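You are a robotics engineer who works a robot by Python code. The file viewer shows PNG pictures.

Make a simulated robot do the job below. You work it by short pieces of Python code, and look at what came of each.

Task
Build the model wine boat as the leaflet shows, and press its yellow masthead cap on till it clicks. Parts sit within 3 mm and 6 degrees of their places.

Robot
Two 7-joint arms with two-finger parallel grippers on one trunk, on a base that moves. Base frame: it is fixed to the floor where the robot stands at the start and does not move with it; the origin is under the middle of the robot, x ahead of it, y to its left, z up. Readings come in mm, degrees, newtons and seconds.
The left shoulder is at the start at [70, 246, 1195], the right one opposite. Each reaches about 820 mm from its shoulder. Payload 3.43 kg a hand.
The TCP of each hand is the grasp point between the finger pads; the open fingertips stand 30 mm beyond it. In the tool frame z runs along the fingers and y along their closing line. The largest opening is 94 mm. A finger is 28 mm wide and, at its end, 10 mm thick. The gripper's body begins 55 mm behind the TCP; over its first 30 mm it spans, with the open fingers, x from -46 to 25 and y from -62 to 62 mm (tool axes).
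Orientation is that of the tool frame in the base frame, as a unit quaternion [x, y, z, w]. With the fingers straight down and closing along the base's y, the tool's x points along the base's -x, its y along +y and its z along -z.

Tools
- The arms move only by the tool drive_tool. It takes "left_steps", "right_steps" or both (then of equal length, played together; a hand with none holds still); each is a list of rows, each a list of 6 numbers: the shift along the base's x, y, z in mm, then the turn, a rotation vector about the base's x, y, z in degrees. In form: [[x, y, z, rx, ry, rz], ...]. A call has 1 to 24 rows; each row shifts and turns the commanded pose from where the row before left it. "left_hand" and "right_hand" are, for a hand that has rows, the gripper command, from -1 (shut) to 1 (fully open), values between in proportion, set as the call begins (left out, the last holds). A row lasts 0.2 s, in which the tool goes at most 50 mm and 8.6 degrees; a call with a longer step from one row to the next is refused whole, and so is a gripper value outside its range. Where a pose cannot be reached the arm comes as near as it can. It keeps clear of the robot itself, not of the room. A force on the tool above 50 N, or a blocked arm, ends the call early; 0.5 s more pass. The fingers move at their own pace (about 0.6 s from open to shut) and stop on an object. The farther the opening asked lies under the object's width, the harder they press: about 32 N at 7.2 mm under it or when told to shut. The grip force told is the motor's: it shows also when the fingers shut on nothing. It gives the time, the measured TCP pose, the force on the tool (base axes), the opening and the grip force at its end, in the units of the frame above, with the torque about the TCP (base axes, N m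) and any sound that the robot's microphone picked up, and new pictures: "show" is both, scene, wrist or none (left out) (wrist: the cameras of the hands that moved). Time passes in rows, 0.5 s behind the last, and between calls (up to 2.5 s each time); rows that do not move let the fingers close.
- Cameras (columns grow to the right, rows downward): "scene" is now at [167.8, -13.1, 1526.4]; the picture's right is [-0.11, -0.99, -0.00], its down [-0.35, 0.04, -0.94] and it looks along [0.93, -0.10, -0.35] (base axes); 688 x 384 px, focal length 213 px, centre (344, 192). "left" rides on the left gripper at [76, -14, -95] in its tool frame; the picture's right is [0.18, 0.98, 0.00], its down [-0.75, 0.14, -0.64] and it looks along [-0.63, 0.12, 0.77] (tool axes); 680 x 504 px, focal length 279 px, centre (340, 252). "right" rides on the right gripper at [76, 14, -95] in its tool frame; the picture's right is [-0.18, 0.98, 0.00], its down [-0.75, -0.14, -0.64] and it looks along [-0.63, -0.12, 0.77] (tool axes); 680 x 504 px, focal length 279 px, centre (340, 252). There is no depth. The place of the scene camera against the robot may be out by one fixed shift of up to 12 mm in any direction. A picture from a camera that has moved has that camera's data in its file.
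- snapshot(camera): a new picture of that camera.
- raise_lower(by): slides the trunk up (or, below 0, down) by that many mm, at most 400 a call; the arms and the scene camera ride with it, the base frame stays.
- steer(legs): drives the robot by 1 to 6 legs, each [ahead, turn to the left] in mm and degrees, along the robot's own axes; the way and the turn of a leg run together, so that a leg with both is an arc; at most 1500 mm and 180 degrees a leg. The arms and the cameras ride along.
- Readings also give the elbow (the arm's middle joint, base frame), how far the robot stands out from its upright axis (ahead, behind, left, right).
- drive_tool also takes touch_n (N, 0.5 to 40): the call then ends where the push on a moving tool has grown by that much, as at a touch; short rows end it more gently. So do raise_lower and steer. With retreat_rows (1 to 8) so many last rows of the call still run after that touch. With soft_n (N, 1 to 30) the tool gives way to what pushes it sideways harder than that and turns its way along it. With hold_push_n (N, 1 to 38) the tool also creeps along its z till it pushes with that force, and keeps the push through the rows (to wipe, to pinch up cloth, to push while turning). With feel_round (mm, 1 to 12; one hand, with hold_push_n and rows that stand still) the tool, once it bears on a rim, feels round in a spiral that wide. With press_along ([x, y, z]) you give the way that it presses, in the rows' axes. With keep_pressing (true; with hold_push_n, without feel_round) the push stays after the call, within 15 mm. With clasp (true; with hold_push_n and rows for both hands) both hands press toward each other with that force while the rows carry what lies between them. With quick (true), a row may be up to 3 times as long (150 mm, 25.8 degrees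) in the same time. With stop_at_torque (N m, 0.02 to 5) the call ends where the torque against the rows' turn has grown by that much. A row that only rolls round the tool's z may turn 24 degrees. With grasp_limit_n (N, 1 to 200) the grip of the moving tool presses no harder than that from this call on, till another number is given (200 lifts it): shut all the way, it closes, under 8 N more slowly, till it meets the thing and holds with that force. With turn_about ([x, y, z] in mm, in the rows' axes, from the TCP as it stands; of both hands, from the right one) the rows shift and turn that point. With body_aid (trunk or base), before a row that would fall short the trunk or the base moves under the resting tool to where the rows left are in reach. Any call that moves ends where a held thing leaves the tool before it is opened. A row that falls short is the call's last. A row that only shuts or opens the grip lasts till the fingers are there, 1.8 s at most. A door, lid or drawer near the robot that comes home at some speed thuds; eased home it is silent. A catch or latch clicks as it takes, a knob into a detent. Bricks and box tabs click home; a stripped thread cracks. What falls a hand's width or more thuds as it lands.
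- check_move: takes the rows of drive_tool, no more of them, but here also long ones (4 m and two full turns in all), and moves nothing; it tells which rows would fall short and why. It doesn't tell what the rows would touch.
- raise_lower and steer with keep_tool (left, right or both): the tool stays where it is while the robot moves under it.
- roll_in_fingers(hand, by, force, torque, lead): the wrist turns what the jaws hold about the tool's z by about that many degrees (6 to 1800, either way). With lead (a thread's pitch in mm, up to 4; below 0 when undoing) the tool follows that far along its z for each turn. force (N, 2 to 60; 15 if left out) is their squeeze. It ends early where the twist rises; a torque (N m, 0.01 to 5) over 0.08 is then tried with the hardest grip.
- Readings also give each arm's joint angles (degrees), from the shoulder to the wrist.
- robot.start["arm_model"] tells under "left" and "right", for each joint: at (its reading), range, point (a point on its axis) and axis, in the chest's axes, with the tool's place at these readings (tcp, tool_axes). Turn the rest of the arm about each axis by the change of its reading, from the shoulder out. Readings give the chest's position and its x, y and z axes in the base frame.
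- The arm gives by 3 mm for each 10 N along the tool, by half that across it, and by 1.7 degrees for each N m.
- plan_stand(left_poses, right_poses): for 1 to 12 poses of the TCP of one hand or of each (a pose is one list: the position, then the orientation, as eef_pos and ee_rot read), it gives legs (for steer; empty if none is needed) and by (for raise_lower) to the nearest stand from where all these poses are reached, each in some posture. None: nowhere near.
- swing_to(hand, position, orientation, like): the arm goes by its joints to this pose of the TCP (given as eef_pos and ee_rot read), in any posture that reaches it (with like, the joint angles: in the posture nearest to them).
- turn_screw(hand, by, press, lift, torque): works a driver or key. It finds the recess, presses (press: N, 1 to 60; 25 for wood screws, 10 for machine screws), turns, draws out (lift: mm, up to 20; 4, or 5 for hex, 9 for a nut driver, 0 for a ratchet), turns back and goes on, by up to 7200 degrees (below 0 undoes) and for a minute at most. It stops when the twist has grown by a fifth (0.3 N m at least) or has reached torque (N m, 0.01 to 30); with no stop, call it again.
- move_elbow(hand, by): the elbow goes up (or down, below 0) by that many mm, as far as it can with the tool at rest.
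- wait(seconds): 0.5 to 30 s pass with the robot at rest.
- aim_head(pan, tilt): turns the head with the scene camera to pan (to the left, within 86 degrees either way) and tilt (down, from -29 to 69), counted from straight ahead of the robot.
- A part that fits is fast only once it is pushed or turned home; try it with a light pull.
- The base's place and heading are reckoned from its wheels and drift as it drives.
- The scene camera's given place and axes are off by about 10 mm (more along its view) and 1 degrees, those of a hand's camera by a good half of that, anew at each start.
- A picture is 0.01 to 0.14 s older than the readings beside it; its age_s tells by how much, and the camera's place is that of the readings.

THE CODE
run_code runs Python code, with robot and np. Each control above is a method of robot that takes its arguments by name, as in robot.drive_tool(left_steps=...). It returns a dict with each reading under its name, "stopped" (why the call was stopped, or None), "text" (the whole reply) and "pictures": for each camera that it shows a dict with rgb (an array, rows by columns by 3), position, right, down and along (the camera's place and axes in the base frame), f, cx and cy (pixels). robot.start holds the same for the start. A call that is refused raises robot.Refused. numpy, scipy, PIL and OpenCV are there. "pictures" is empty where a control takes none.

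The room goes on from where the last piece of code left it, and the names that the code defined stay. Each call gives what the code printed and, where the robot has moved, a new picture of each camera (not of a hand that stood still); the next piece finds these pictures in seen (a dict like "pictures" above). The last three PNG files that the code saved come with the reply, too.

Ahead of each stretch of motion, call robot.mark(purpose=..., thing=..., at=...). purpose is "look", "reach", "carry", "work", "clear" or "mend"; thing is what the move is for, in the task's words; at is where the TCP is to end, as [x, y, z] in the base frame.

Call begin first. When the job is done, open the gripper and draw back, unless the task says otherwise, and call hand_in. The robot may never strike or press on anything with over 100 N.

Request:
begin()

```text
The code runs in /workdir/runs/start0.
time_s: 0.0
left_eef_pos: [486.3, 62.2, 1181.4]
left_ee_rot: [0.0, 1.0, -0.001, 0.0]
left_wrist_force: [-0.1, 0.8, -0.1]
left_wrist_torque: [0.0, 0.02, -0.02]
left_gripper_width: 94.1
left_finger_force: 0.0
left_joint angles: [146.7, 13.0, 46.5, 89.1, -5.6, -91.6, 73.5]
left_elbow: [247.9, 290.5, 1421.1]
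right_eef_pos: [333.1, -262.4, 1186.0]
right_ee_rot: [0.0, 1.0, 0.0, 0.0]
right_wrist_force: [-0.2, 0.1, -0.5]
right_wrist_torque: [-0.01, -0.02, 0.01]
right_gripper_width: 93.8
right_finger_force: 0.1
right_joint angles: [169.6, 68.6, 42.1, 130.1, -12.5, -120.9, 93.9]
right_elbow: [115.7, -507.1, 1312.4]
trunk travel left (down, up): [-775.0, 65.0]
robot x, y, heading: [3.8, -0.0, -0.1]
stands out: [540.0, 272.0, 364.0, 584.0]
chest position: [-0.0, -0.2, 1194.1]
chest axes: [[1.0, 0.0, -0.0001], [0.0, 1.0, 0.0001], [0.0001, -0.0001, 1.0]]
head pan, tilt: [-6.3, 20.7]
at 0 s; pictures: scene, right, left
```

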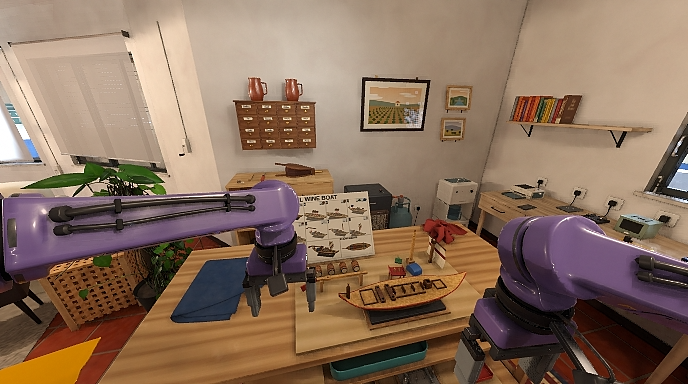

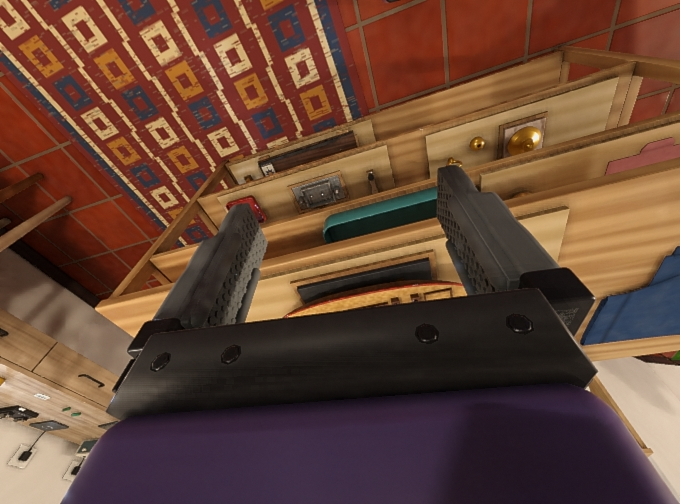

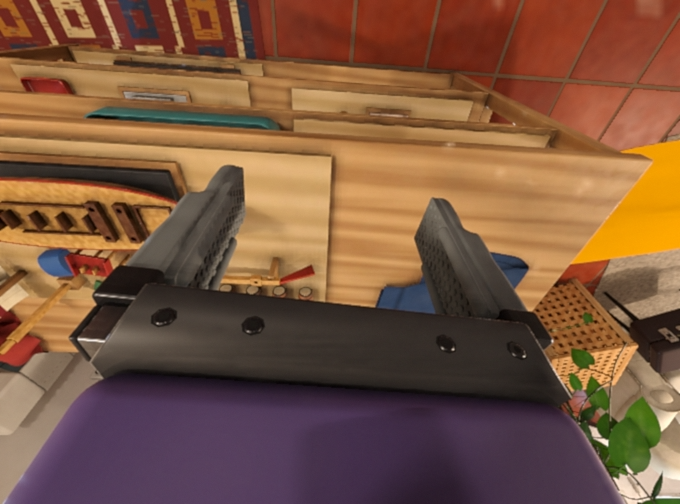

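```python
from PIL import Image
import cv2, json
print(robot.start.keys())
p=robot.start['pictures']['scene']
print({k:v for k,v in p.items() if k!='rgb'})
im=Image.fromarray(p['rgb'])
im.crop((270,180,490,350)).resize((1320,1020),Image.LANCZOS).save('a.png')
print(robot.start['arm_model'])
print(robot.start['text'])
```

```text
dict_keys(['stopped', 'text', 'time_s', 'left_eef_pos', 'left_ee_rot', 'left_wrist_force', 'left_wrist_torque', 'left_gripper_width', 'left_finger_force', 'left_joint angles', 'left_elbow', 'right_eef_pos', 'right_ee_rot', 'right_wrist_force', 'right_wrist_torque', 'right_gripper_width', 'right_finger_force', 'right_joint angles', 'right_elbow', 'trunk travel left (down, up)', 'robot x, y, heading', 'stands out', 'chest position', 'chest axes', 'head pan, tilt', 'pictures', 'arm_model'])
{'position': array([ 167.8,  -13.1, 1526.4]), 'right': array([-1.091e-01, -9.940e-01, -1.000e-04]), 'down': array([-0.3522,  0.0388, -0.9351]), 'along': array([ 0.9295, -0.102 , -0.3543]), 'f': 212.9, 'cx': 344.0, 'cy': 192.0, 'age_s': 0.092}
{'left': {'at': [146.72, 12.96, 46.51, 89.13, -5.6, -91.56, 73.5], 'range': [[-66.0, 170.0], [-23.0, 147.0], [-147.0, 147.0], [2.0, 144.0], [-164.0, 164.0], [-164.0, 164.0], [-172.0, 172.0]], 'point': [[69.9, 177.2, 0.1], [69.9, 246.4, 0.0], [116.3, 265.9, 70.8], [244.4, 290.4, 228.8], [331.9, 222.1, 228.5], [484.9, 62.1, 176.4], [485.0, 62.0, 121.4]], 'axis': [[0.0, -1.0, 0.0001], [-0.8361, 0.0001, 0.5486], [-0.5347, -0.2243, -0.8147], [0.5219, 0.6707, -0.5271], [-0.6727, 0.7035, 0.2292], [-0.8305, -0.2459, 0.4998], [-0.0006, 0.0003, 1.0]], 'slides': [False, False, False, False, False, False, False], 'tcp': [485.0, 62.0, -13.6], 'tool_axes': [[-1.0, -0.0003, -0.0006], [-0.0003, 1.0, -0.0003], [0.0006, -0.0003, -1.0]]}, 'right':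 {'at': [169.6, 68.58, 42.09, 130.07, -12.48, -120.91, 93.95], 'range': [[-66.0, 170.0], [-23.0, 147.0], [-147.0, 147.0], [2.0, 144.0], [-164.0, 164.0], [-164.0, 164.0], [-172.0, 172.0]], 'point': [[69.9, -176.9, 0.1], [69.9, -246.1, 0.1], [75.6, -327.0, 31.3], [113.9, -508.4, 118.4], [196.0, -440.7, 150.2], [333.0, -261.8, 181.1], [333.0, -261.8, 126.1]], 'axis': [[0.0, -1.0, 0.0001], [0.9836, 0.0, -0.1804], [0.0659, -0.9309, 0.3592], [-0.5346, 0.2711, 0.8004], [0.6023, 0.7866, 0.1359], [0.8642, 0.0604, -0.4995], [0.0007, 0.0006, -1.0]], 'slides': [False, False, False, False, False, False, False], 'tcp': [333.1, -261.7, -8.9], 'tool_axes': [[-1.0, -0.0006, -0.0007], [-0.0006, 1.0, 0.0006], [0.0007, 0.0006, -1.0]]}}
time_s: 0.0
left_eef_pos: [486.3, 62.2, 1181.4]
left_ee_rot: [0.0, 1.0, -0.001, 0.0]
left_wrist_force: [-0.1, 0.8, -0.1]
left_wrist_torque: [0.0, 0.02, -0.02]
left_gripper_width: 94.1
left_finger_force: 0.0
left_joint angles: [146.7, 13.0, 46.5, 89.1, -5.6, -91.6, 73.5]
left_elbow: [247.9, 290.5, 1421.1]
right_eef_pos: [333.1, -262.4, 1186.0]
right_ee_rot: [0.0, 1.0, 0.0, 0.0]
right_wrist_force: [-0.2, 0.1, -0.5]
right_wrist_torque: [-0.01, -0.02, 0.01]
right_gripper_width: 93.8
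right_finger_force: 0.1
right_joint angles: [169.6, 68.6, 42.1, 130.1, -12.5, -120.9, 93.9]
right_elbow: [115.7, -507.1, 1312.4]
trunk travel left (down, up): [-775.0, 65.0]
robot x, y, heading: [3.8, -0.0, -0.1]
stands out: [540.0, 272.0, 364.0, 584.0]
chest position: [-0.0, -0.2, 1194.1]
chest axes: [[1.0, 0.0, -0.0001], [0.0, 1.0, 0.0001], [0.0001, -0.0001, 1.0]]
head pan, tilt: [-6.3, 20.7]
at 0 s; pictures: a.png
```

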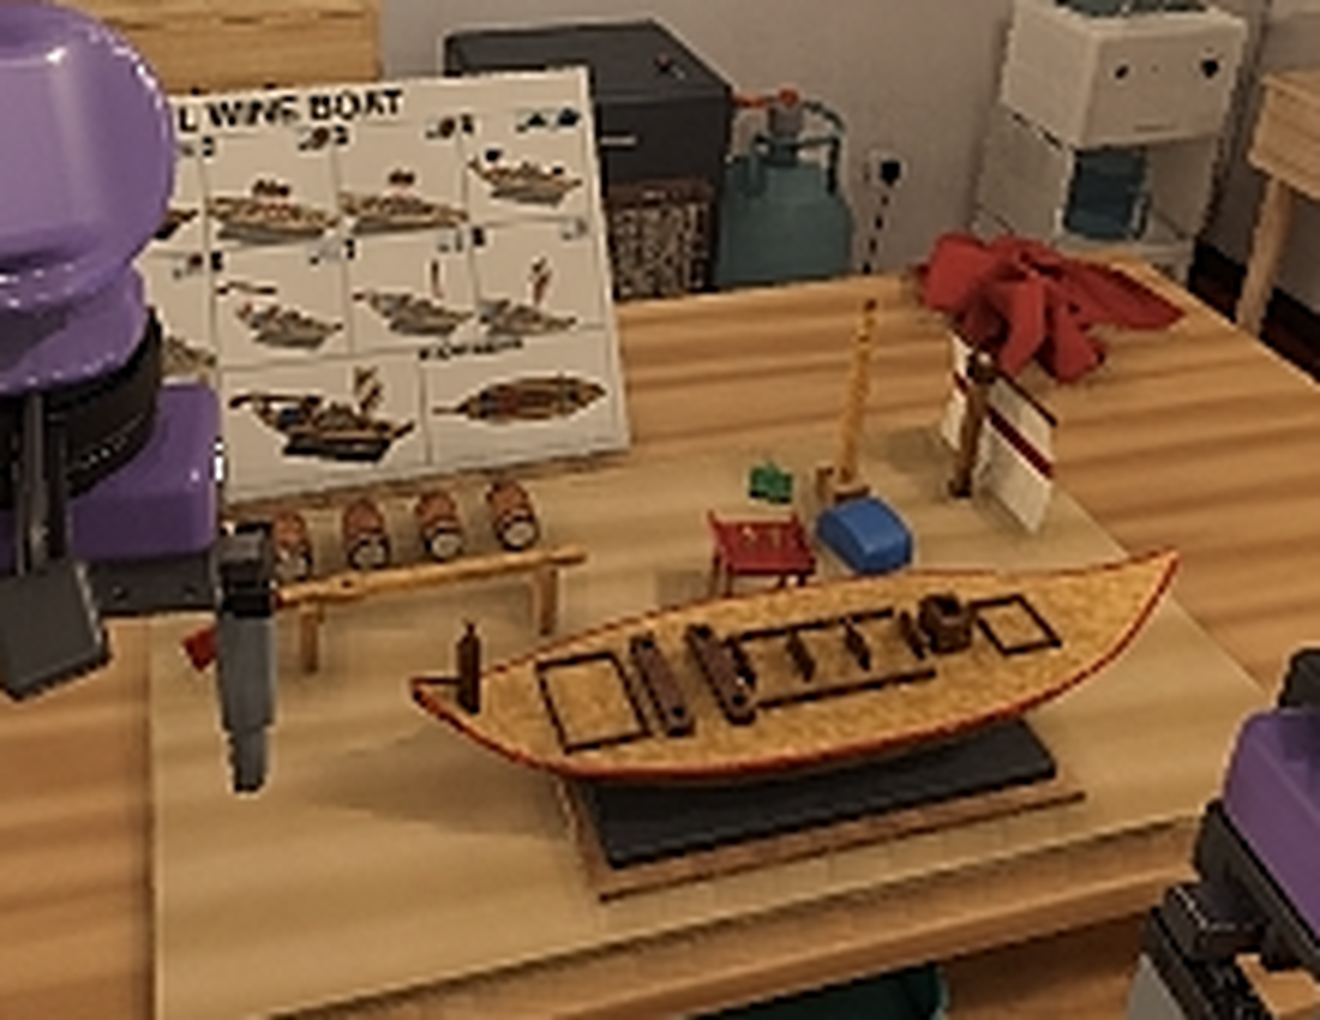

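```python
from scipy.spatial.transform import Rotation as Rot
np.set_printoptions(precision=1,suppress=True,linewidth=160)
P0=robot.start['pictures']
def ray(p,u,v):
    d=np.array(p['along'])+np.array(p['right'])*(u-p['cx'])/p['f']+np.array(p['down'])*(v-p['cy'])/p['f']
    return np.array(p['position'],float),d/np.linalg.norm(d)
def onz(p,u,v,z):
    o,d=ray(p,u,v); return o+d*(z-o[2])/d[2]
def proj(p,X):
    X=np.array(X,float)-np.array(p['position'])
    z=X@np.array(p['along'])
    return np.stack([p['cx']+p['f']*(X@np.array(p['right']))/z,p['cy']+p['f']*(X@np.array(p['down']))/z],-1)
def tri(*obs):
    A=np.zeros((3,3));b=np.zeros(3);R=[]
    for p,u,v in obs:
        o,d=ray(p,u,v);M=np.eye(3)-np.outer(d,d);A+=M;b+=M@o;R.append((o,M))
    X=np.linalg.solve(A,b)
    return X,[round(float(np.linalg.norm(M@(X-o))),1) for o,M in R]
from PIL import ImageDraw
def crop(p,box,s,name,grid=True,step=None,rot=False):
    rgb=p['rgb'] if isinstance(p,dict) else p
    x0,y0,x1,y1=box
    im=Image.fromarray(np.asarray(rgb).astype(np.uint8)).crop(box).resize((int((x1-x0)*s),int((y1-y0)*s)),Image.BICUBIC)
    if grid:
        d=ImageDraw.Draw(im)
        step=step or (10 if s>=6 else 20)
        for x in range((x0//step+1)*step,x1,step):
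            X=(x-x0+.5)*s; d.line([(X,0),(X,8)],fill=(0,255,255)); d.text((X+2,8),str(x),fill=(0,255,255))
            for y in range((y0//step+1)*step,y1,step):
                Y=(y-y0+.5)*s; d.ellipse([X-1,Y-1,X+1,Y+1],fill=(0,255,255))
        for y in range((y0//step+1)*step,y1,step):
            Y=(y-y0+.5)*s; d.line([(0,Y),(8,Y)],fill=(0,255,255)); d.text((10,Y-5),str(y),fill=(0,255,255))
    if rot: im=im.rotate(180)
    im.save(name)
crop(P0['scene'],(280,220,490,365),6,'a.png')
crop(P0['left'],(0,110,360,400),4,'b.png')
crop(P0['right'],(260,180,620,340),4,'c.png')
for k in P0: print(k,{a:b for a,b in P0[k].items() if a!='rgb'})
```

```text
scene {'position': array([ 167.8,  -13.1, 1526.4]), 'right': array([-0.1, -1. , -0. ]), 'down': array([-0.4,  0. , -0.9]), 'along': array([ 0.9, -0.1, -0.4]), 'f': 212.9, 'cx': 344.0, 'cy': 192.0, 'age_s': 0.092}
right {'position': array([ 258. , -248.4, 1279.4]), 'right': array([ 0.2,  1. , -0. ]), 'down': array([ 0.8, -0.1,  0.6]), 'along': array([ 0.6, -0.1, -0.8]), 'f': 279.4, 'cx': 340.0, 'cy': 252.0, 'age_s': 0.092}
left {'position': array([ 409.1,   48.6, 1276.6]), 'right': array([-0.2,  1. , -0. ]), 'down': array([0.8, 0.1, 0.6]), 'along': array([ 0.6,  0.1, -0.8]), 'f': 279.4, 'cx': 340.0, 'cy': 252.0, 'age_s': 0.084}
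at 0 s; pictures: a.png, b.png, c.png
```

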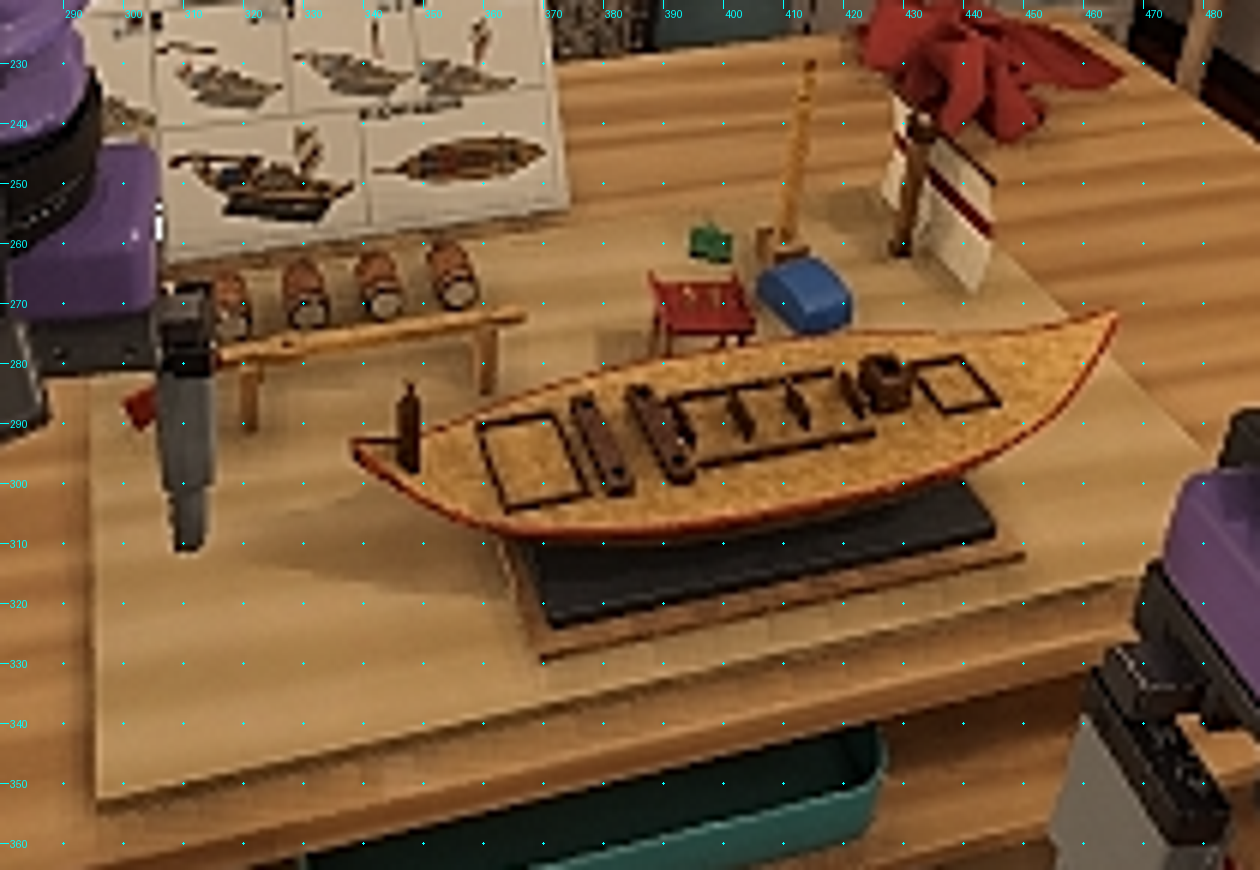

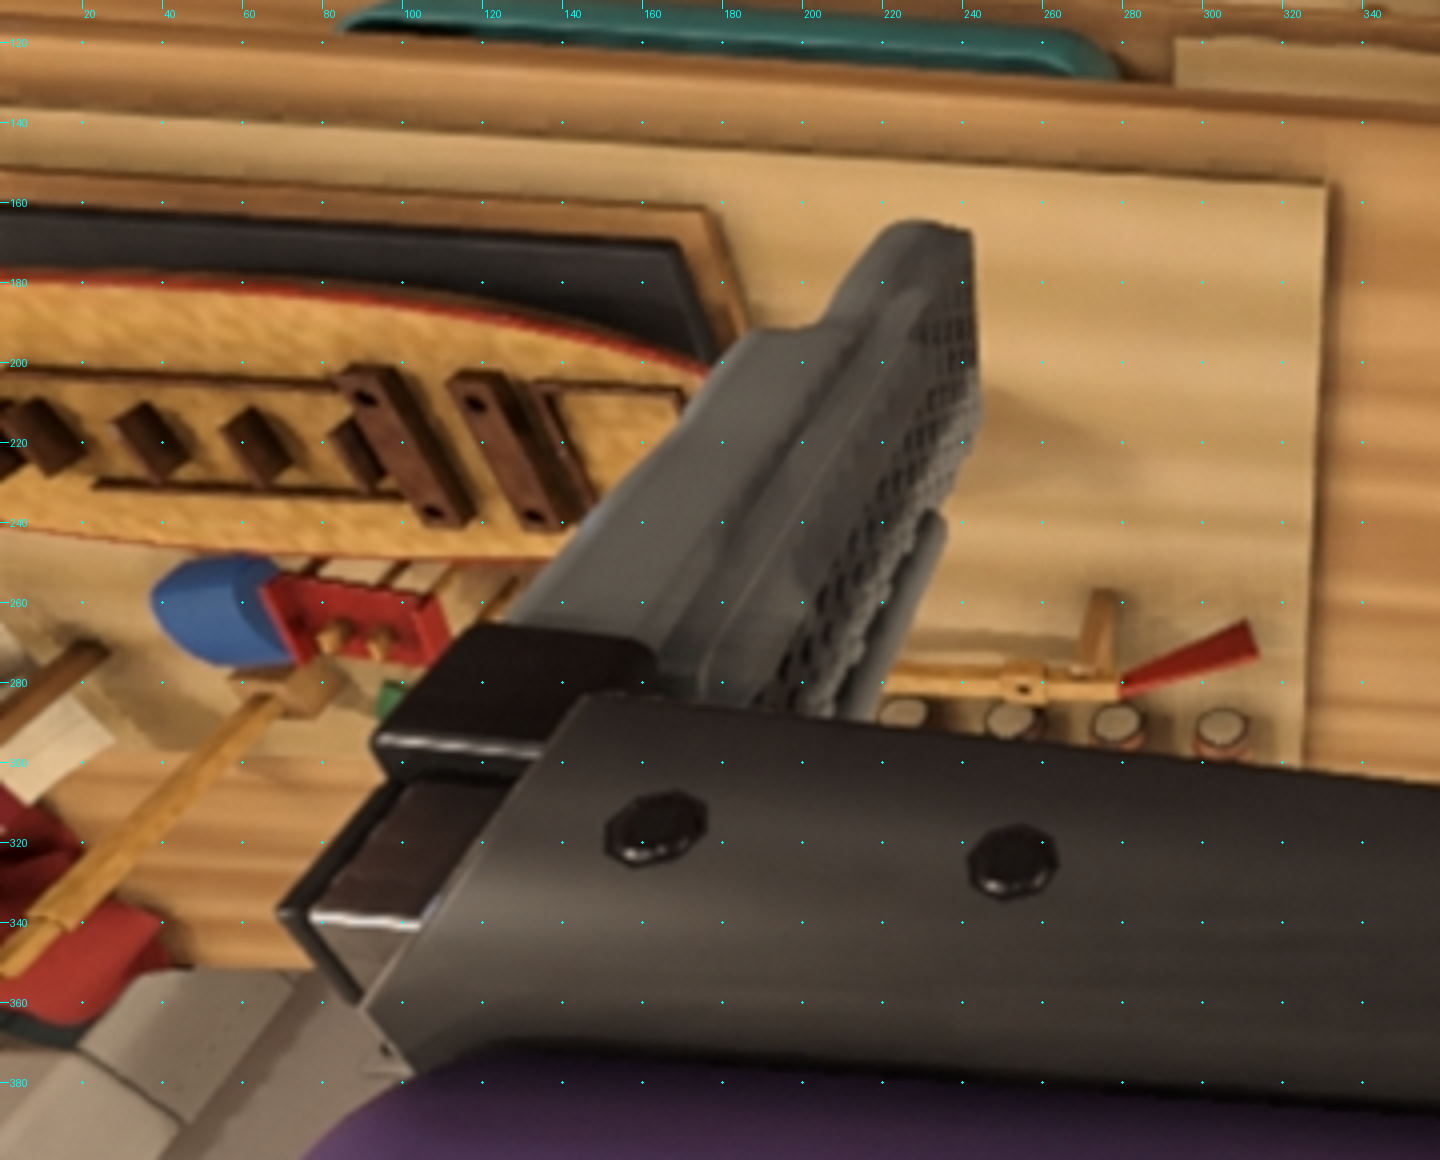

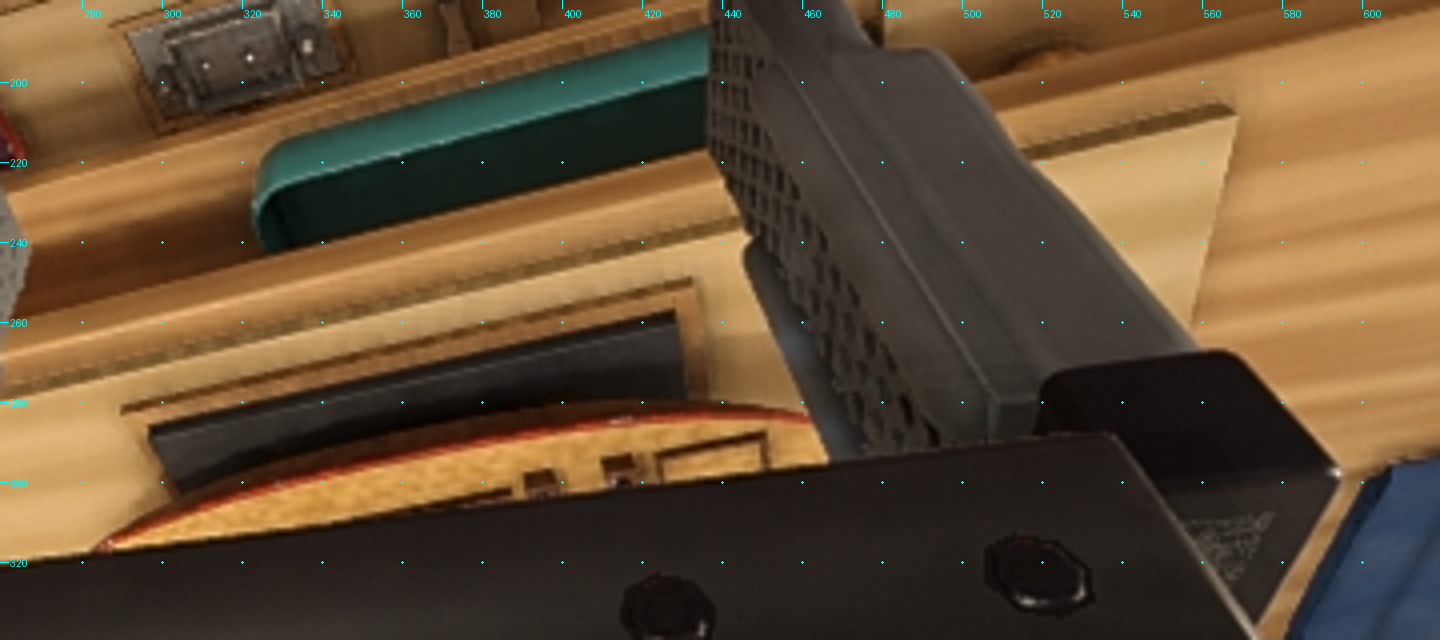

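```python
S,L,R=P0['scene'],P0['left'],P0['right']
print('board corner',tri((S,295.7,352.5),(L,331,155.5),(R,568,208)))
print('stand corner L',tri((S,369.5,329),(L,175,161),(R,432.5,250)))
print('stand corner R',tri((S,450,311.5),(R,289.5,281.5)))
print('hole near aft',tri((S,382.5,298),(L,118.5,209.5)))
print('hole near fwd',tri((S,393,296.5),(L,91,208.5)))
print('oar hole',tri((S,327,277),(L,255,281.5)))
print('mast top',tri((S,414.5,230),(L,0,352)))
z=tri((S,295.7,352.5),(L,331,155.5),(R,568,208))[0][2]
for n,(u,v) in dict(leafBR=(374,254),leafB=(306,263),cask=(355,266),green=(398,261),blue=(414,272),sailfoot=(429.5,261),mastfoot=(410,264)).items(): print(n,onz(S,u,v,z))
```

```text
board corner (array([559.7,  68.8, 898.1]), [15.9, 8.0, 8.7])
stand corner L (array([ 603.3, -143.8,  903.2]), [12.2, 5.0, 7.8])
stand corner R (array([ 670.6, -439.5,  863.5]), [7.6, 7.6])
hole near aft (array([ 636. , -180.8,  992.9]), [7.4, 7.4])
hole near fwd (array([ 644.1, -217. ,  987.1]), [6.6, 6.6])
oar hole (array([ 726.5,  -18.2, 1002.2]), [10.8, 10.8])
mast top (array([ 907.9, -397.4, 1049.9]), [10.7, 10.7])
leafBR [ 981.6 -244.5  898.1]
leafB [952.1  70.2 898.1]
cask [ 909.1 -142.5  898.1]
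green [ 920.7 -339.5  898.1]
blue [ 845.6 -381.9  898.1]
sailfoot [ 905.2 -480.1  898.1]
mastfoot [ 895.4 -385.1  898.1]
at 0 s; pictures: none, as the robot has not moved
```

```python
for z in (880,895):
    print(z)
    print(' board front (scene)',onz(S,295.7,352.5,z),onz(S,468,316,z))
    print(' board front (left)',onz(L,331,155.5,z),onz(L,0,136,z))
    print(' board front (right)',onz(R,568,208,z),onz(R,260,278,z))
    print(' table front (left)',onz(L,360,136,z-8),onz(L,0,120,z-8),onz(L,648,160,z-8))
    print(' table front (right)',onz(R,440,222,z-8),onz(R,260,265,z-8),onz(R,97,308,z-8))
q=[0,1,0,0]
print(robot.plan_stand(right_poses=[[905,-480,1020]+q,[895,-385,1060]+q,[920,-340,920]+q,[660,-200,1000]+q,[680,-420,1200]+q]))
print(robot.plan_stand(left_poses=[[900,-140,915]+q,[880,0,915]+q,[670,-340,1000]+q]))
print(robot.plan_stand(right_poses=[[900,-140,915]+q,[880,0,915]+q,[905,-480,1020]+q,[670,-340,1000]+q]))
```

```text
880
 board front (scene) [588.1  80.1 880. ] [ 643.  -486.5  880. ]
 board front (left) [560.4  63.9 880. ] [ 617.7 -387.6  880. ]
 board front (right) [562.9  76.5 880. ] [ 624.9 -481.8  880. ]
 table front (left) [528.7  99.6 872. ] [ 598.3 -384.2  872. ] [483.4 526.6 872. ]
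 table front (right) [ 558.5 -127.2  872. ] [ 597.6 -473.2  872. ] [ 656.1 -888.5  872. ]
895
 board front (scene) [578.4  78.  895. ] [ 631.9 -475.5  895. ]
 board front (left) [554.7  63.3 895. ] [ 609.8 -371.1  895. ]
 board front (right) [551.5  64.3 895. ] [ 611.1 -473.   895. ]
 table front (left) [524.3  97.7 887. ] [ 591.3 -368.1  887. ] [480.7 508.8 887. ]
 table front (right) [ 547.4 -131.6  887. ] [ 585.1 -464.9  887. ] [ 641.4 -865.   887. ]
{'stopped': None, 'text': 'legs: [[0.0, -45.0], [318.2, 0.0], [0.0, 75.0]]\nby: 0.0', 'legs': [[0.0, -45.0], [318.2, 0.0], [0.0, 75.0]], 'by': 0.0, 'pictures': {}}
{'stopped': None, 'text': 'legs: [[0.0, -45.0], [318.2, 0.0], [0.0, 15.0]]\nby: 0.0', 'legs': [[0.0, -45.0], [318.2, 0.0], [0.0, 15.0]], 'by': 0.0, 'pictures': {}}
{'stopped': None, 'text': 'legs: [[0.0, -33.7], [270.4, 0.0], [0.0, 93.7]]\nby: -100.0', 'legs': [[0.0, -33.7], [270.4, 0.0], [0.0, 93.7]], 'by': -100.0, 'pictures': {}}
at 0 s; pictures: scene
```

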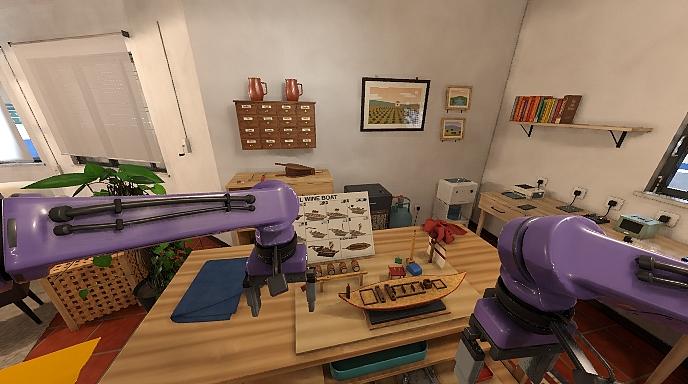

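```python
robot.mark(purpose="reach",thing="model wine boat kit",at=[745,-120,1181])
r=robot.steer(legs=[[0,-55],[195,0],[177,61.5]])
print(r['text'])
robot.mark(purpose="look",thing="leaflet and parts",at=r['left_eef_pos'])
r=robot.aim_head(pan=0,tilt=48)
print(r['text'])
```

```text
time_s: 7.0
left_eef_pos: [739.4, -117.5, 1181.3]
left_ee_rot: [-0.059, 0.998, -0.001, 0.0]
left_wrist_force: [0.2, 0.1, -1.1]
left_wrist_torque: [0.01, 0.0, -0.03]
left_gripper_width: 94.1
left_finger_force: 0.1
left_joint angles: [146.0, 9.5, 47.3, 86.8, -4.4, -92.1, 74.8]
left_elbow: [479.7, 62.2, 1426.1]
right_eef_pos: [628.6, -453.4, 1187.1]
right_ee_rot: [-0.061, 0.998, 0.001, 0.0]
right_wrist_force: [0.1, -1.1, 0.0]
right_wrist_torque: [-0.02, 0.02, -0.02]
right_gripper_width: 93.8
right_finger_force: 0.1
right_joint angles: [171.3, 73.4, 39.5, 130.4, -13.1, -124.5, 94.1]
right_elbow: [434.2, -738.6, 1292.2]
trunk travel left (down, up): [-775.0, 65.0]
robot x, y, heading: [265.8, -232.0, 6.9]
stands out: [539.0, 272.0, 371.0, 572.0]
chest position: [265.0, -215.9, 1196.9]
chest axes: [[0.993, 0.1185, 0.0001], [-0.1184, 0.9928, -0.0168], [-0.0021, 0.0167, 0.9999]]
head pan, tilt: [-6.3, 20.7]
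time_s: 8.3
left_eef_pos: [739.3, -118.2, 1181.1]
left_ee_rot: [-0.059, 0.998, -0.001, 0.0]
left_wrist_force: [-1.5, 0.7, 0.0]
left_wrist_torque: [0.01, -0.04, 0.0]
left_gripper_width: 94.1
left_finger_force: 0.1
left_joint angles: [146.2, 9.5, 47.3, 87.1, -4.4, -91.9, 74.9]
left_elbow: [479.3, 62.8, 1423.1]
right_eef_pos: [627.6, -452.9, 1185.3]
right_ee_rot: [-0.061, 0.998, 0.001, 0.0]
right_wrist_force: [-0.2, 0.5, 0.6]
right_wrist_torque: [0.01, 0.0, -0.01]
right_gripper_width: 93.8
right_finger_force: 0.0
right_joint angles: [171.2, 73.5, 39.6, 130.7, -13.4, -124.2, 94.2]
right_elbow: [434.2, -738.6, 1292.2]
trunk travel left (down, up): [-775.0, 65.0]
robot x, y, heading: [265.8, -232.0, 6.9]
stands out: [538.0, 272.0, 371.0, 571.0]
chest position: [265.2, -215.4, 1196.9]
chest axes: [[0.993, 0.1184, -0.0002], [-0.1184, 0.9928, -0.0172], [-0.0019, 0.0171, 0.9999]]
head pan, tilt: [0.0, 48.0]
at 8 s; pictures: scene, right, left
```

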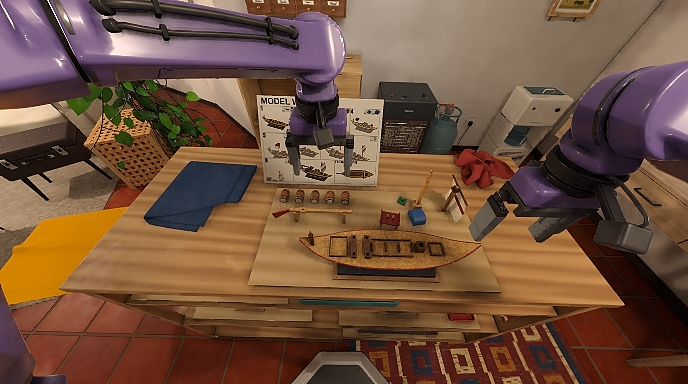

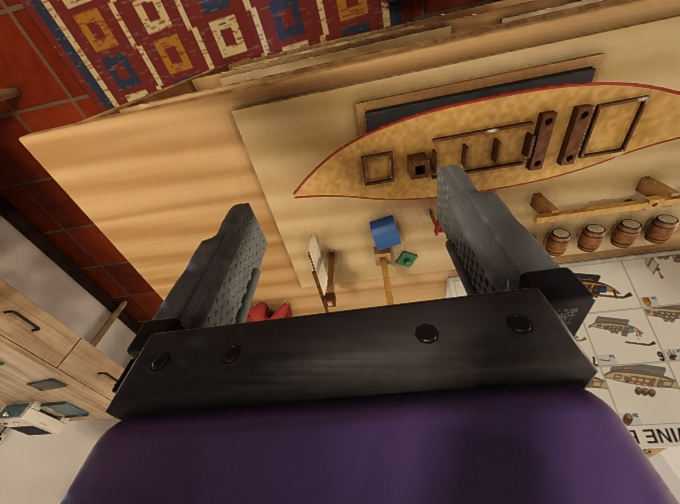

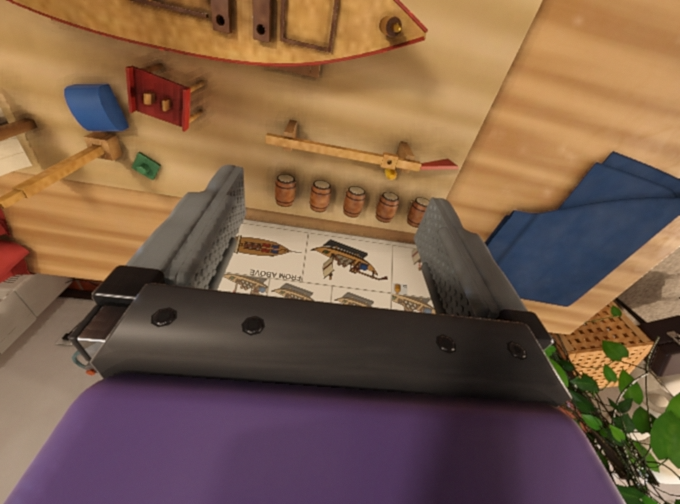

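```python
P1=dict(seen)
S1,L1,R1=P1['scene'],P1['left'],P1['right']
crop(S1,(245,85,505,300),5.5,'a.png')
crop(L1,(0,0,480,320),3,'b.png')
crop(R1,(280,40,680,320),3.6,'c.png')
```

```text
at 8 s; pictures: a.png, b.png, c.png
```

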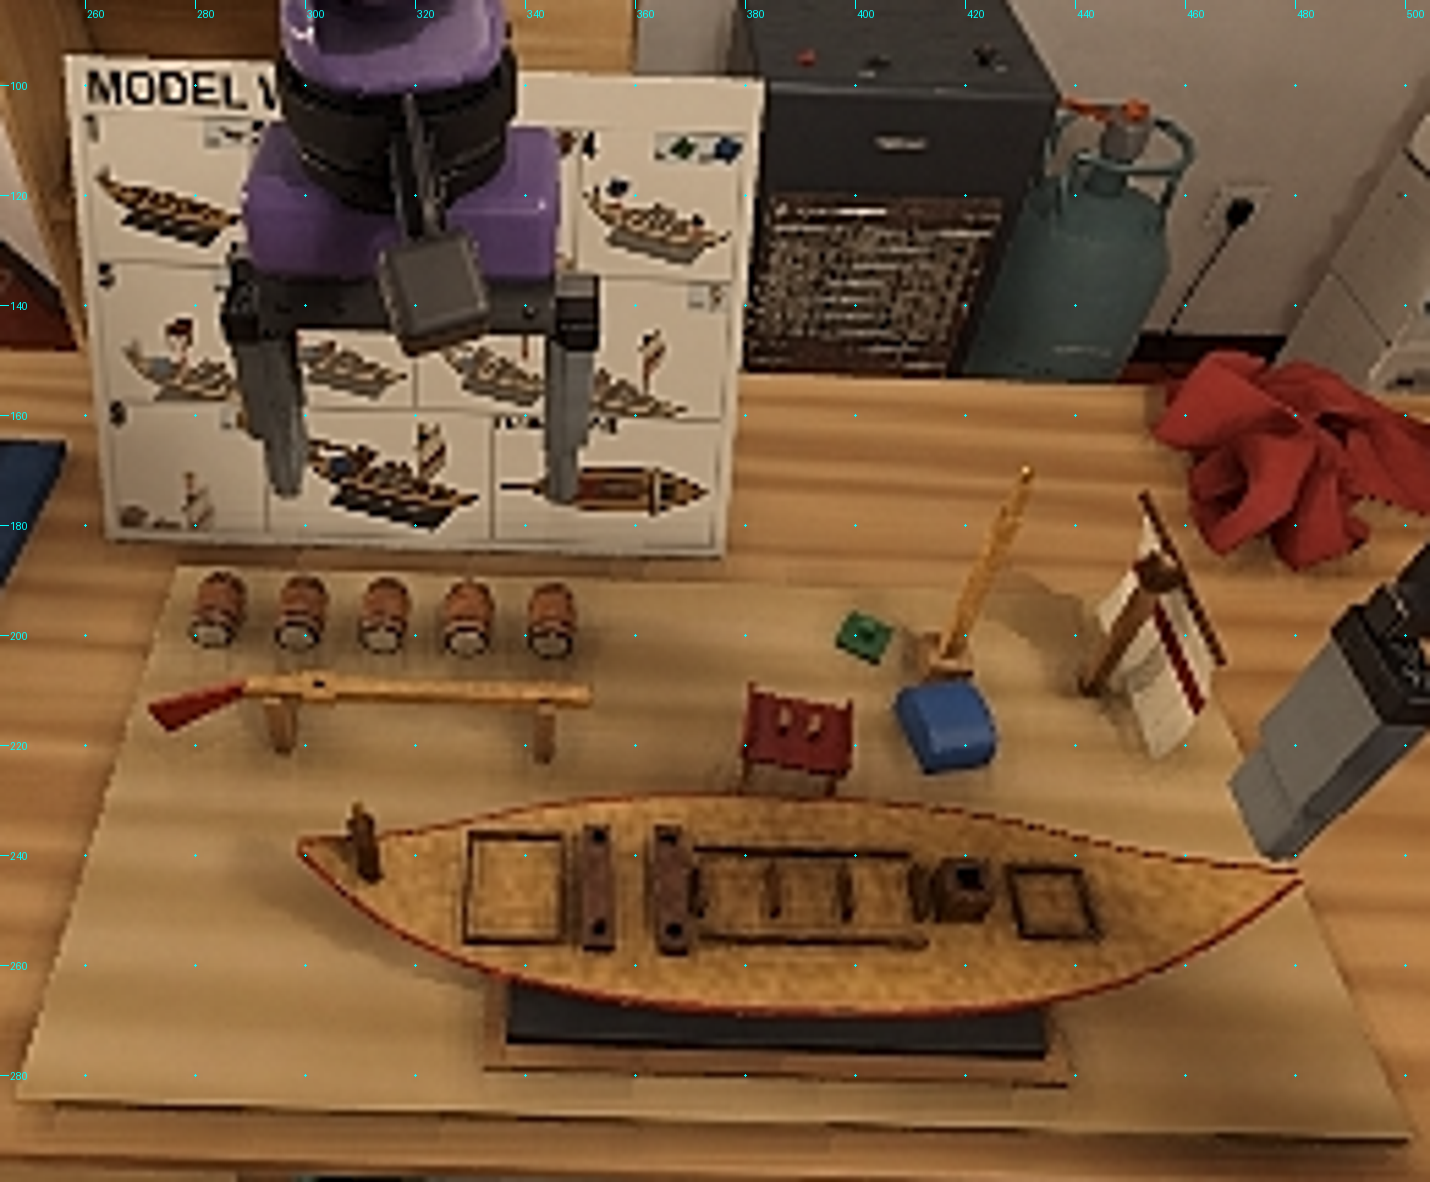

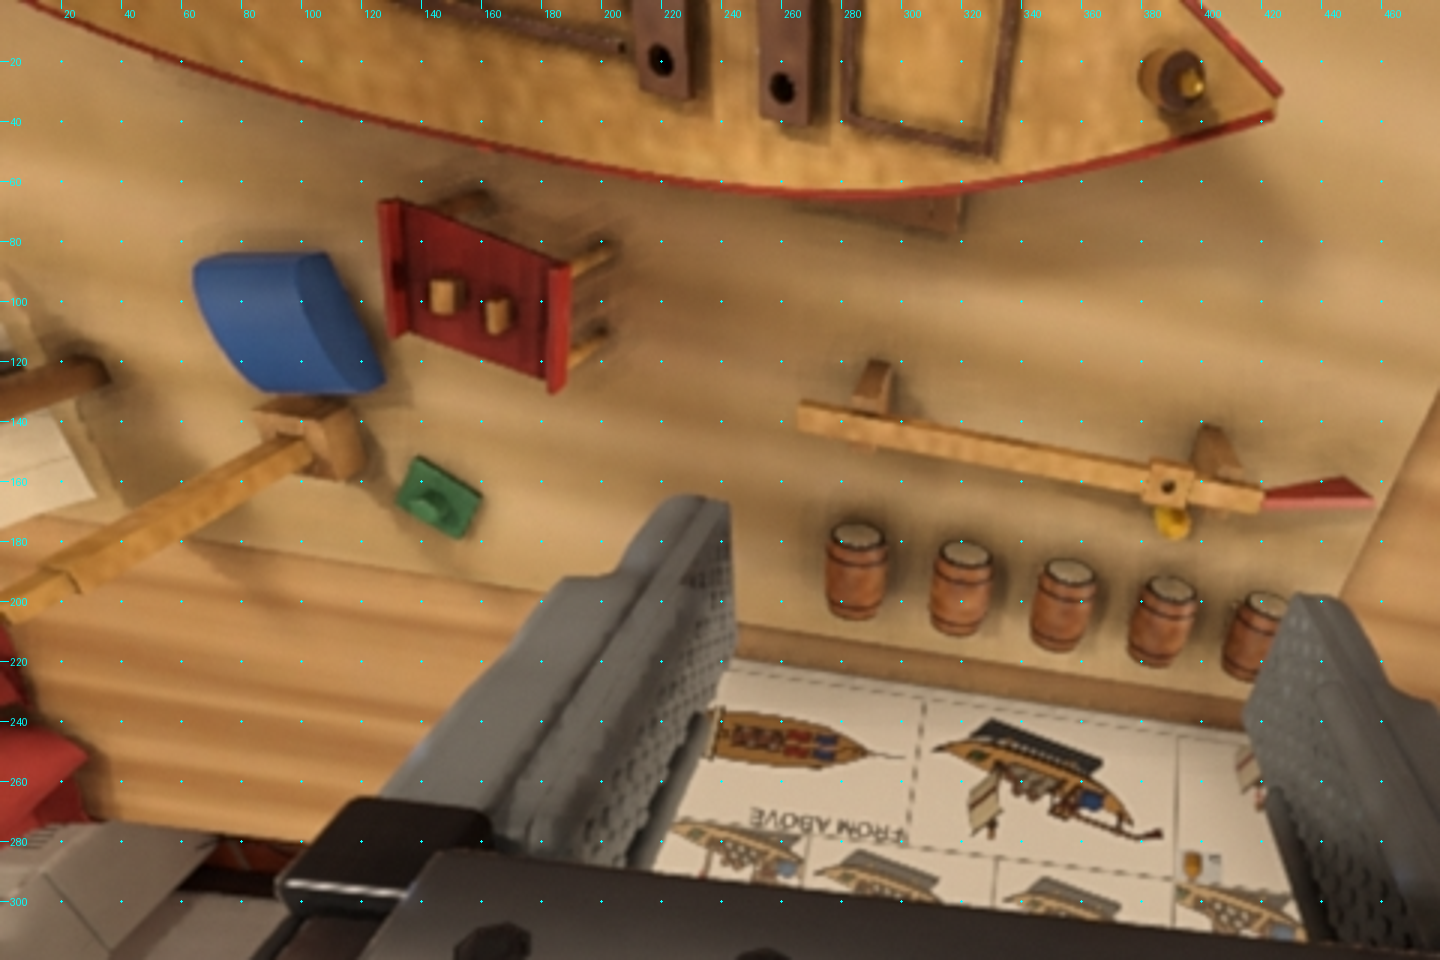

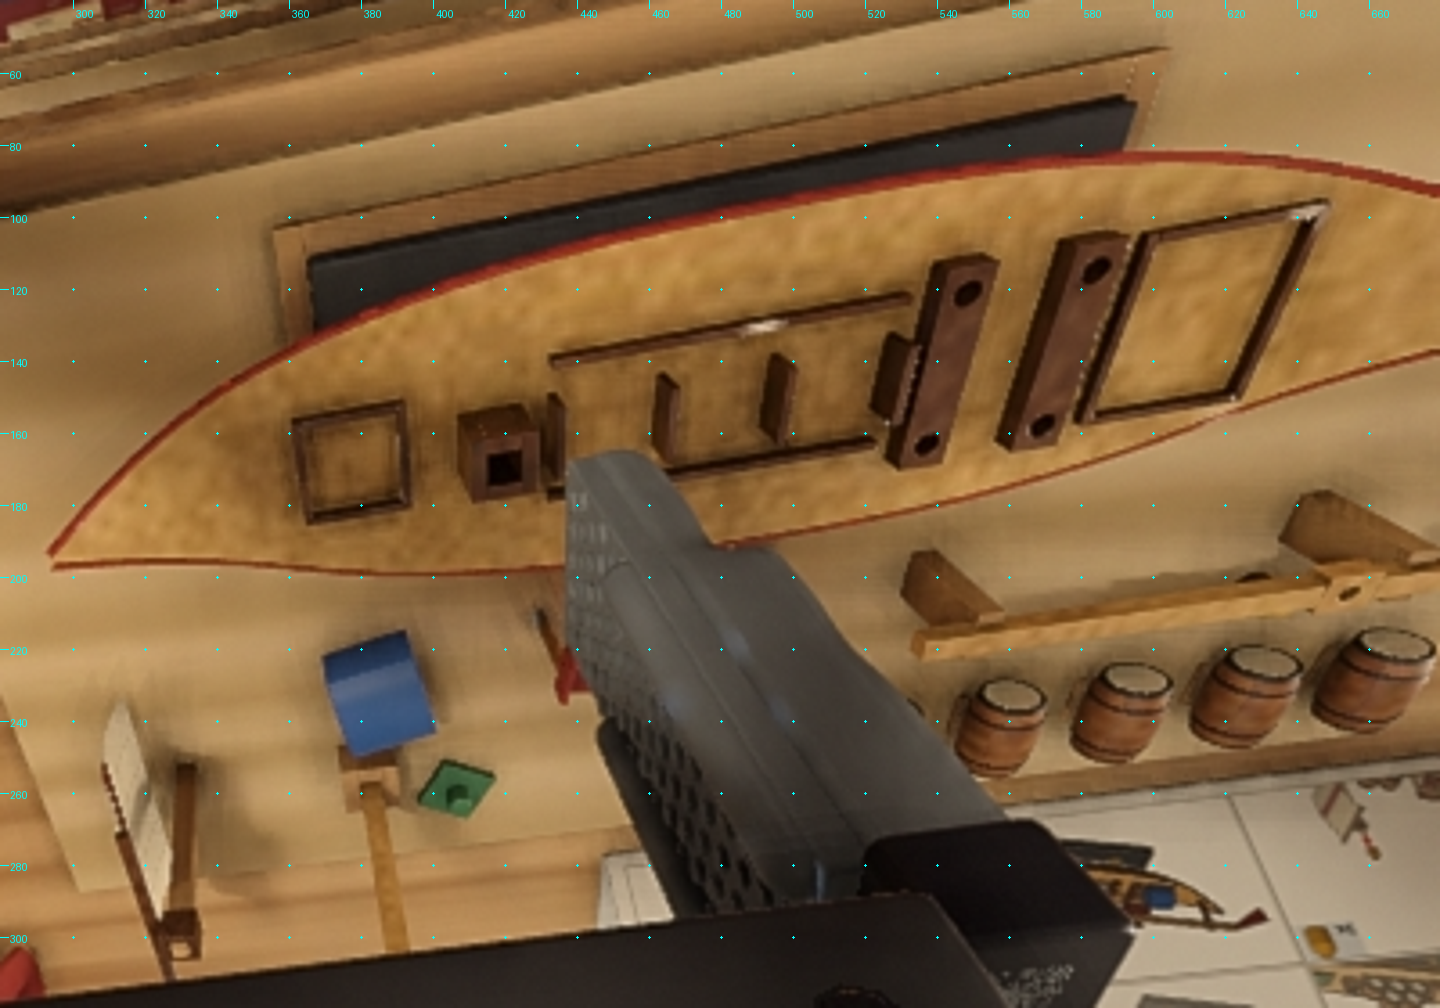

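```python
print('oar hole',tri((S1,302.5,209),(L1,389,162),(R1,654.5,204)))
print('hole far aft',tri((S1,353.5,236.5),(L1,260,29),(R1,569,157.5)))
print('hole far fwd',tri((S1,366,236.7),(L1,220,19.5),(R1,537,163)))
print('green knob',tri((S1,402,199.5),(L1,140,168),(R1,407.5,262)))
print('LR only',tri((L1,389,162),(R1,654.5,204)),tri((L1,260,29),(R1,569,157.5)),tri((L1,220,19.5),(R1,537,163)),tri((L1,140,168),(R1,407.5,262)))
a=onz(S1,264,183,880);b=onz(S1,376,185,880);print(a,b,np.linalg.norm(a-b))
# top corners: same width as the bottom
o,d1=ray(S1,256,95);o,d2=ray(S1,383,99)
w=np.linalg.norm(a-b)
for z in (1100,1130,1160,1190):
    c=onz(S1,256,95,z);d=onz(S1,383,99,z);print(z,c,d,np.linalg.norm(c-d))
print(tri((S1,383,99),(S,367.5,191.5)),tri((S1,376,185),(S,374,254)))
```

```text
oar hole (array([771.8, -41.6, 960.4]), [14.0, 6.7, 8.9])
hole far aft (array([ 691. , -199.2,  979.5]), [10.4, 3.5, 8.5])
hole far fwd (array([ 695.1, -231.7,  979. ]), [10.2, 3.2, 8.3])
green knob (array([ 891.8, -348.3,  918.1]), [8.5, 2.5, 7.3])
LR only (array([767. , -46.5, 957. ]), [3.1, 3.1]) (array([ 687.7, -202.5,  974.7]), [3.1, 3.1]) (array([ 691.7, -235.2,  974.4]), [2.8, 2.8]) (array([ 889.2, -350.6,  915. ]), [3.3, 3.3])
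[949.1 172.8 880. ] [ 997.1 -259.9  880. ] 435.3684953865176
1100 [1214.4  247.1 1100. ] [1257.9 -254.5 1100. ] 503.4256387696015
1130 [1150.1  211.9 1130. ] [1190.2 -249.7 1130. ] 463.2586995060694
1160 [1085.9  176.7 1160. ] [1122.5 -244.8 1160. ] 423.0917602425375
1190 [1021.7  141.5 1190. ] [1054.9 -240.  1190. ] 382.92482097900535
(array([1185.3, -248.6, 1134.2]), [2.0, 2.0]) (array([1014. , -258. ,  868.3]), [5.2, 5.2])
at 8 s; pictures: none, as the robot has not moved
```

```python
from scipy.spatial.transform import Slerp
from scipy.interpolate import PchipInterpolator
YAW=6.8
DOWN=Rot.from_quat([0,1,0,0])
def ori(yaw=YAW,tilt=0,roll=0):
    # tilt>0: fingers point forward (along yaw); roll about the forward axis
    return Rot.from_euler('z',yaw,degrees=True)*Rot.from_euler('x',roll,degrees=True)*Rot.from_euler('y',-tilt,degrees=True)*DOWN
st=dict(r)
def pose(h): return np.array(st[h+'_eef_pos'],float),Rot.from_quat(st[h+'_ee_rot'])
def rows_for(h,wps,v=38,w=7,start=None,nmin=1,ease=True):
    p0,r0=start or pose(h)
    Ps=[p0]+[np.array(a,float) for a,b in wps]; Rs=[r0]
    for a,b in wps: Rs.append(b if b is not None else Rs[-1])
    s=[0]
    for i in range(1,len(Ps)):
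        s.append(s[-1]+max(np.linalg.norm(Ps[i]-Ps[i-1])/v,np.degrees((Rs[i]*Rs[i-1].inv()).magnitude())/w,1e-3))
    s=np.array(s); f=PchipInterpolator(s,np.array(Ps)) if len(Ps)>2 else (lambda t:Ps[0]+np.outer(t/s[-1],Ps[1]-Ps[0]))
    sl=Slerp(s,Rot.concatenate(Rs))
    n=max(nmin,int(np.ceil(s[-1]))+(1 if ease and s[-1]>2 else 0))
    while True:
        wt=np.ones(n)
        if ease and n>=4: wt[0]=wt[-1]=0.5
        t=np.clip(np.r_[0,np.cumsum(wt)]/wt.sum()*s[-1],0,s[-1])
        X=f(t);Q=sl(t)
        rows=[list(map(float,np.r_[X[i+1]-X[i],(Q[i+1]*Q[i].inv()).as_rotvec(degrees=True)])) for i in range(n)]
        A=np.array(rows)
        if np.linalg.norm(A[:,:3],axis=1).max()<49 and np.linalg.norm(A[:,3:],axis=1).max()<8.4: return rows
        n+=1
def brief(r,h):
    e=Rot.from_quat(r[h+'_ee_rot'])
    print(h,'t',r['time_s'],'pos',r[h+'_eef_pos'],'z_axis',np.round(e.apply([0,0,1]),3).tolist(),'yaw',round(float(np.degrees(np.arctan2(*(e.apply([0,1,0])[[0,1]]*[-1,1])))),1),'F',r[h+'_wrist_force'],'T',r[h+'_wrist_torque'],'w',r[h+'_gripper_width'],'gf',r[h+'_finger_force'],'stopped',r['stopped'])
    for l in r['text'].split('\n'):
        if not l.startswith(('time_s','left_','right_','trunk','robot x','stands','chest','head pan')): print('   ',l)
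def go(h,wps,grip=None,show='wrist',v=38,w=7,nmin=1,hold=0,ease=True,**kw):
    global st
    rows=rows_for(h,wps,v,w,nmin=nmin,ease=ease)+[[0]*6]*hold
    a={h+'_steps':rows}
    if grip is not None: a[h+'_hand']=grip
    if show: a['show']=show
    r=robot.drive_tool(**a,**kw); st=r; brief(r,h); return r
def chk(h,wps,start=None):
    print(robot.check_move(**{h+'_steps':rows_for(h,wps,start=start)})['text'])
CAM={'left':np.array([76,-14,-95.]),'right':np.array([76,14,-95.])}
def tcp_for_cam(h,c,R): return np.array(c,float)-R.apply(CAM[h])
RA=ori(YAW-8,38); A=tcp_for_cam('left',[785,-75,1160],RA); print(A)
chk('left',[(A,RA)])
robot.mark(purpose="look",thing="leaflet",at=list(A))
r=go('left',[(A,RA)],show='both')
LA=r['pictures']['left']; SA=r['pictures']['scene']
Image.fromarray(LA['rgb']).crop((0,0,680,320)).rotate(180).resize((1700,800),Image.LANCZOS).save('a.png')
```

```text
[ 903.6  -63.5 1131.9]
every row is in reach
left t 11.0 pos [904.8, -64.6, 1132.1] z_axis [0.611, -0.013, -0.791] yaw -1.3 F [0.1, -1.1, -0.7] T [-0.05, 0.02, 0.05] w 94.1 gf 0.1 stopped None
    left joints allow a turn about the tool's z of: [240.0, -150.0]
at 11 s; pictures: scene, left, a.png
```

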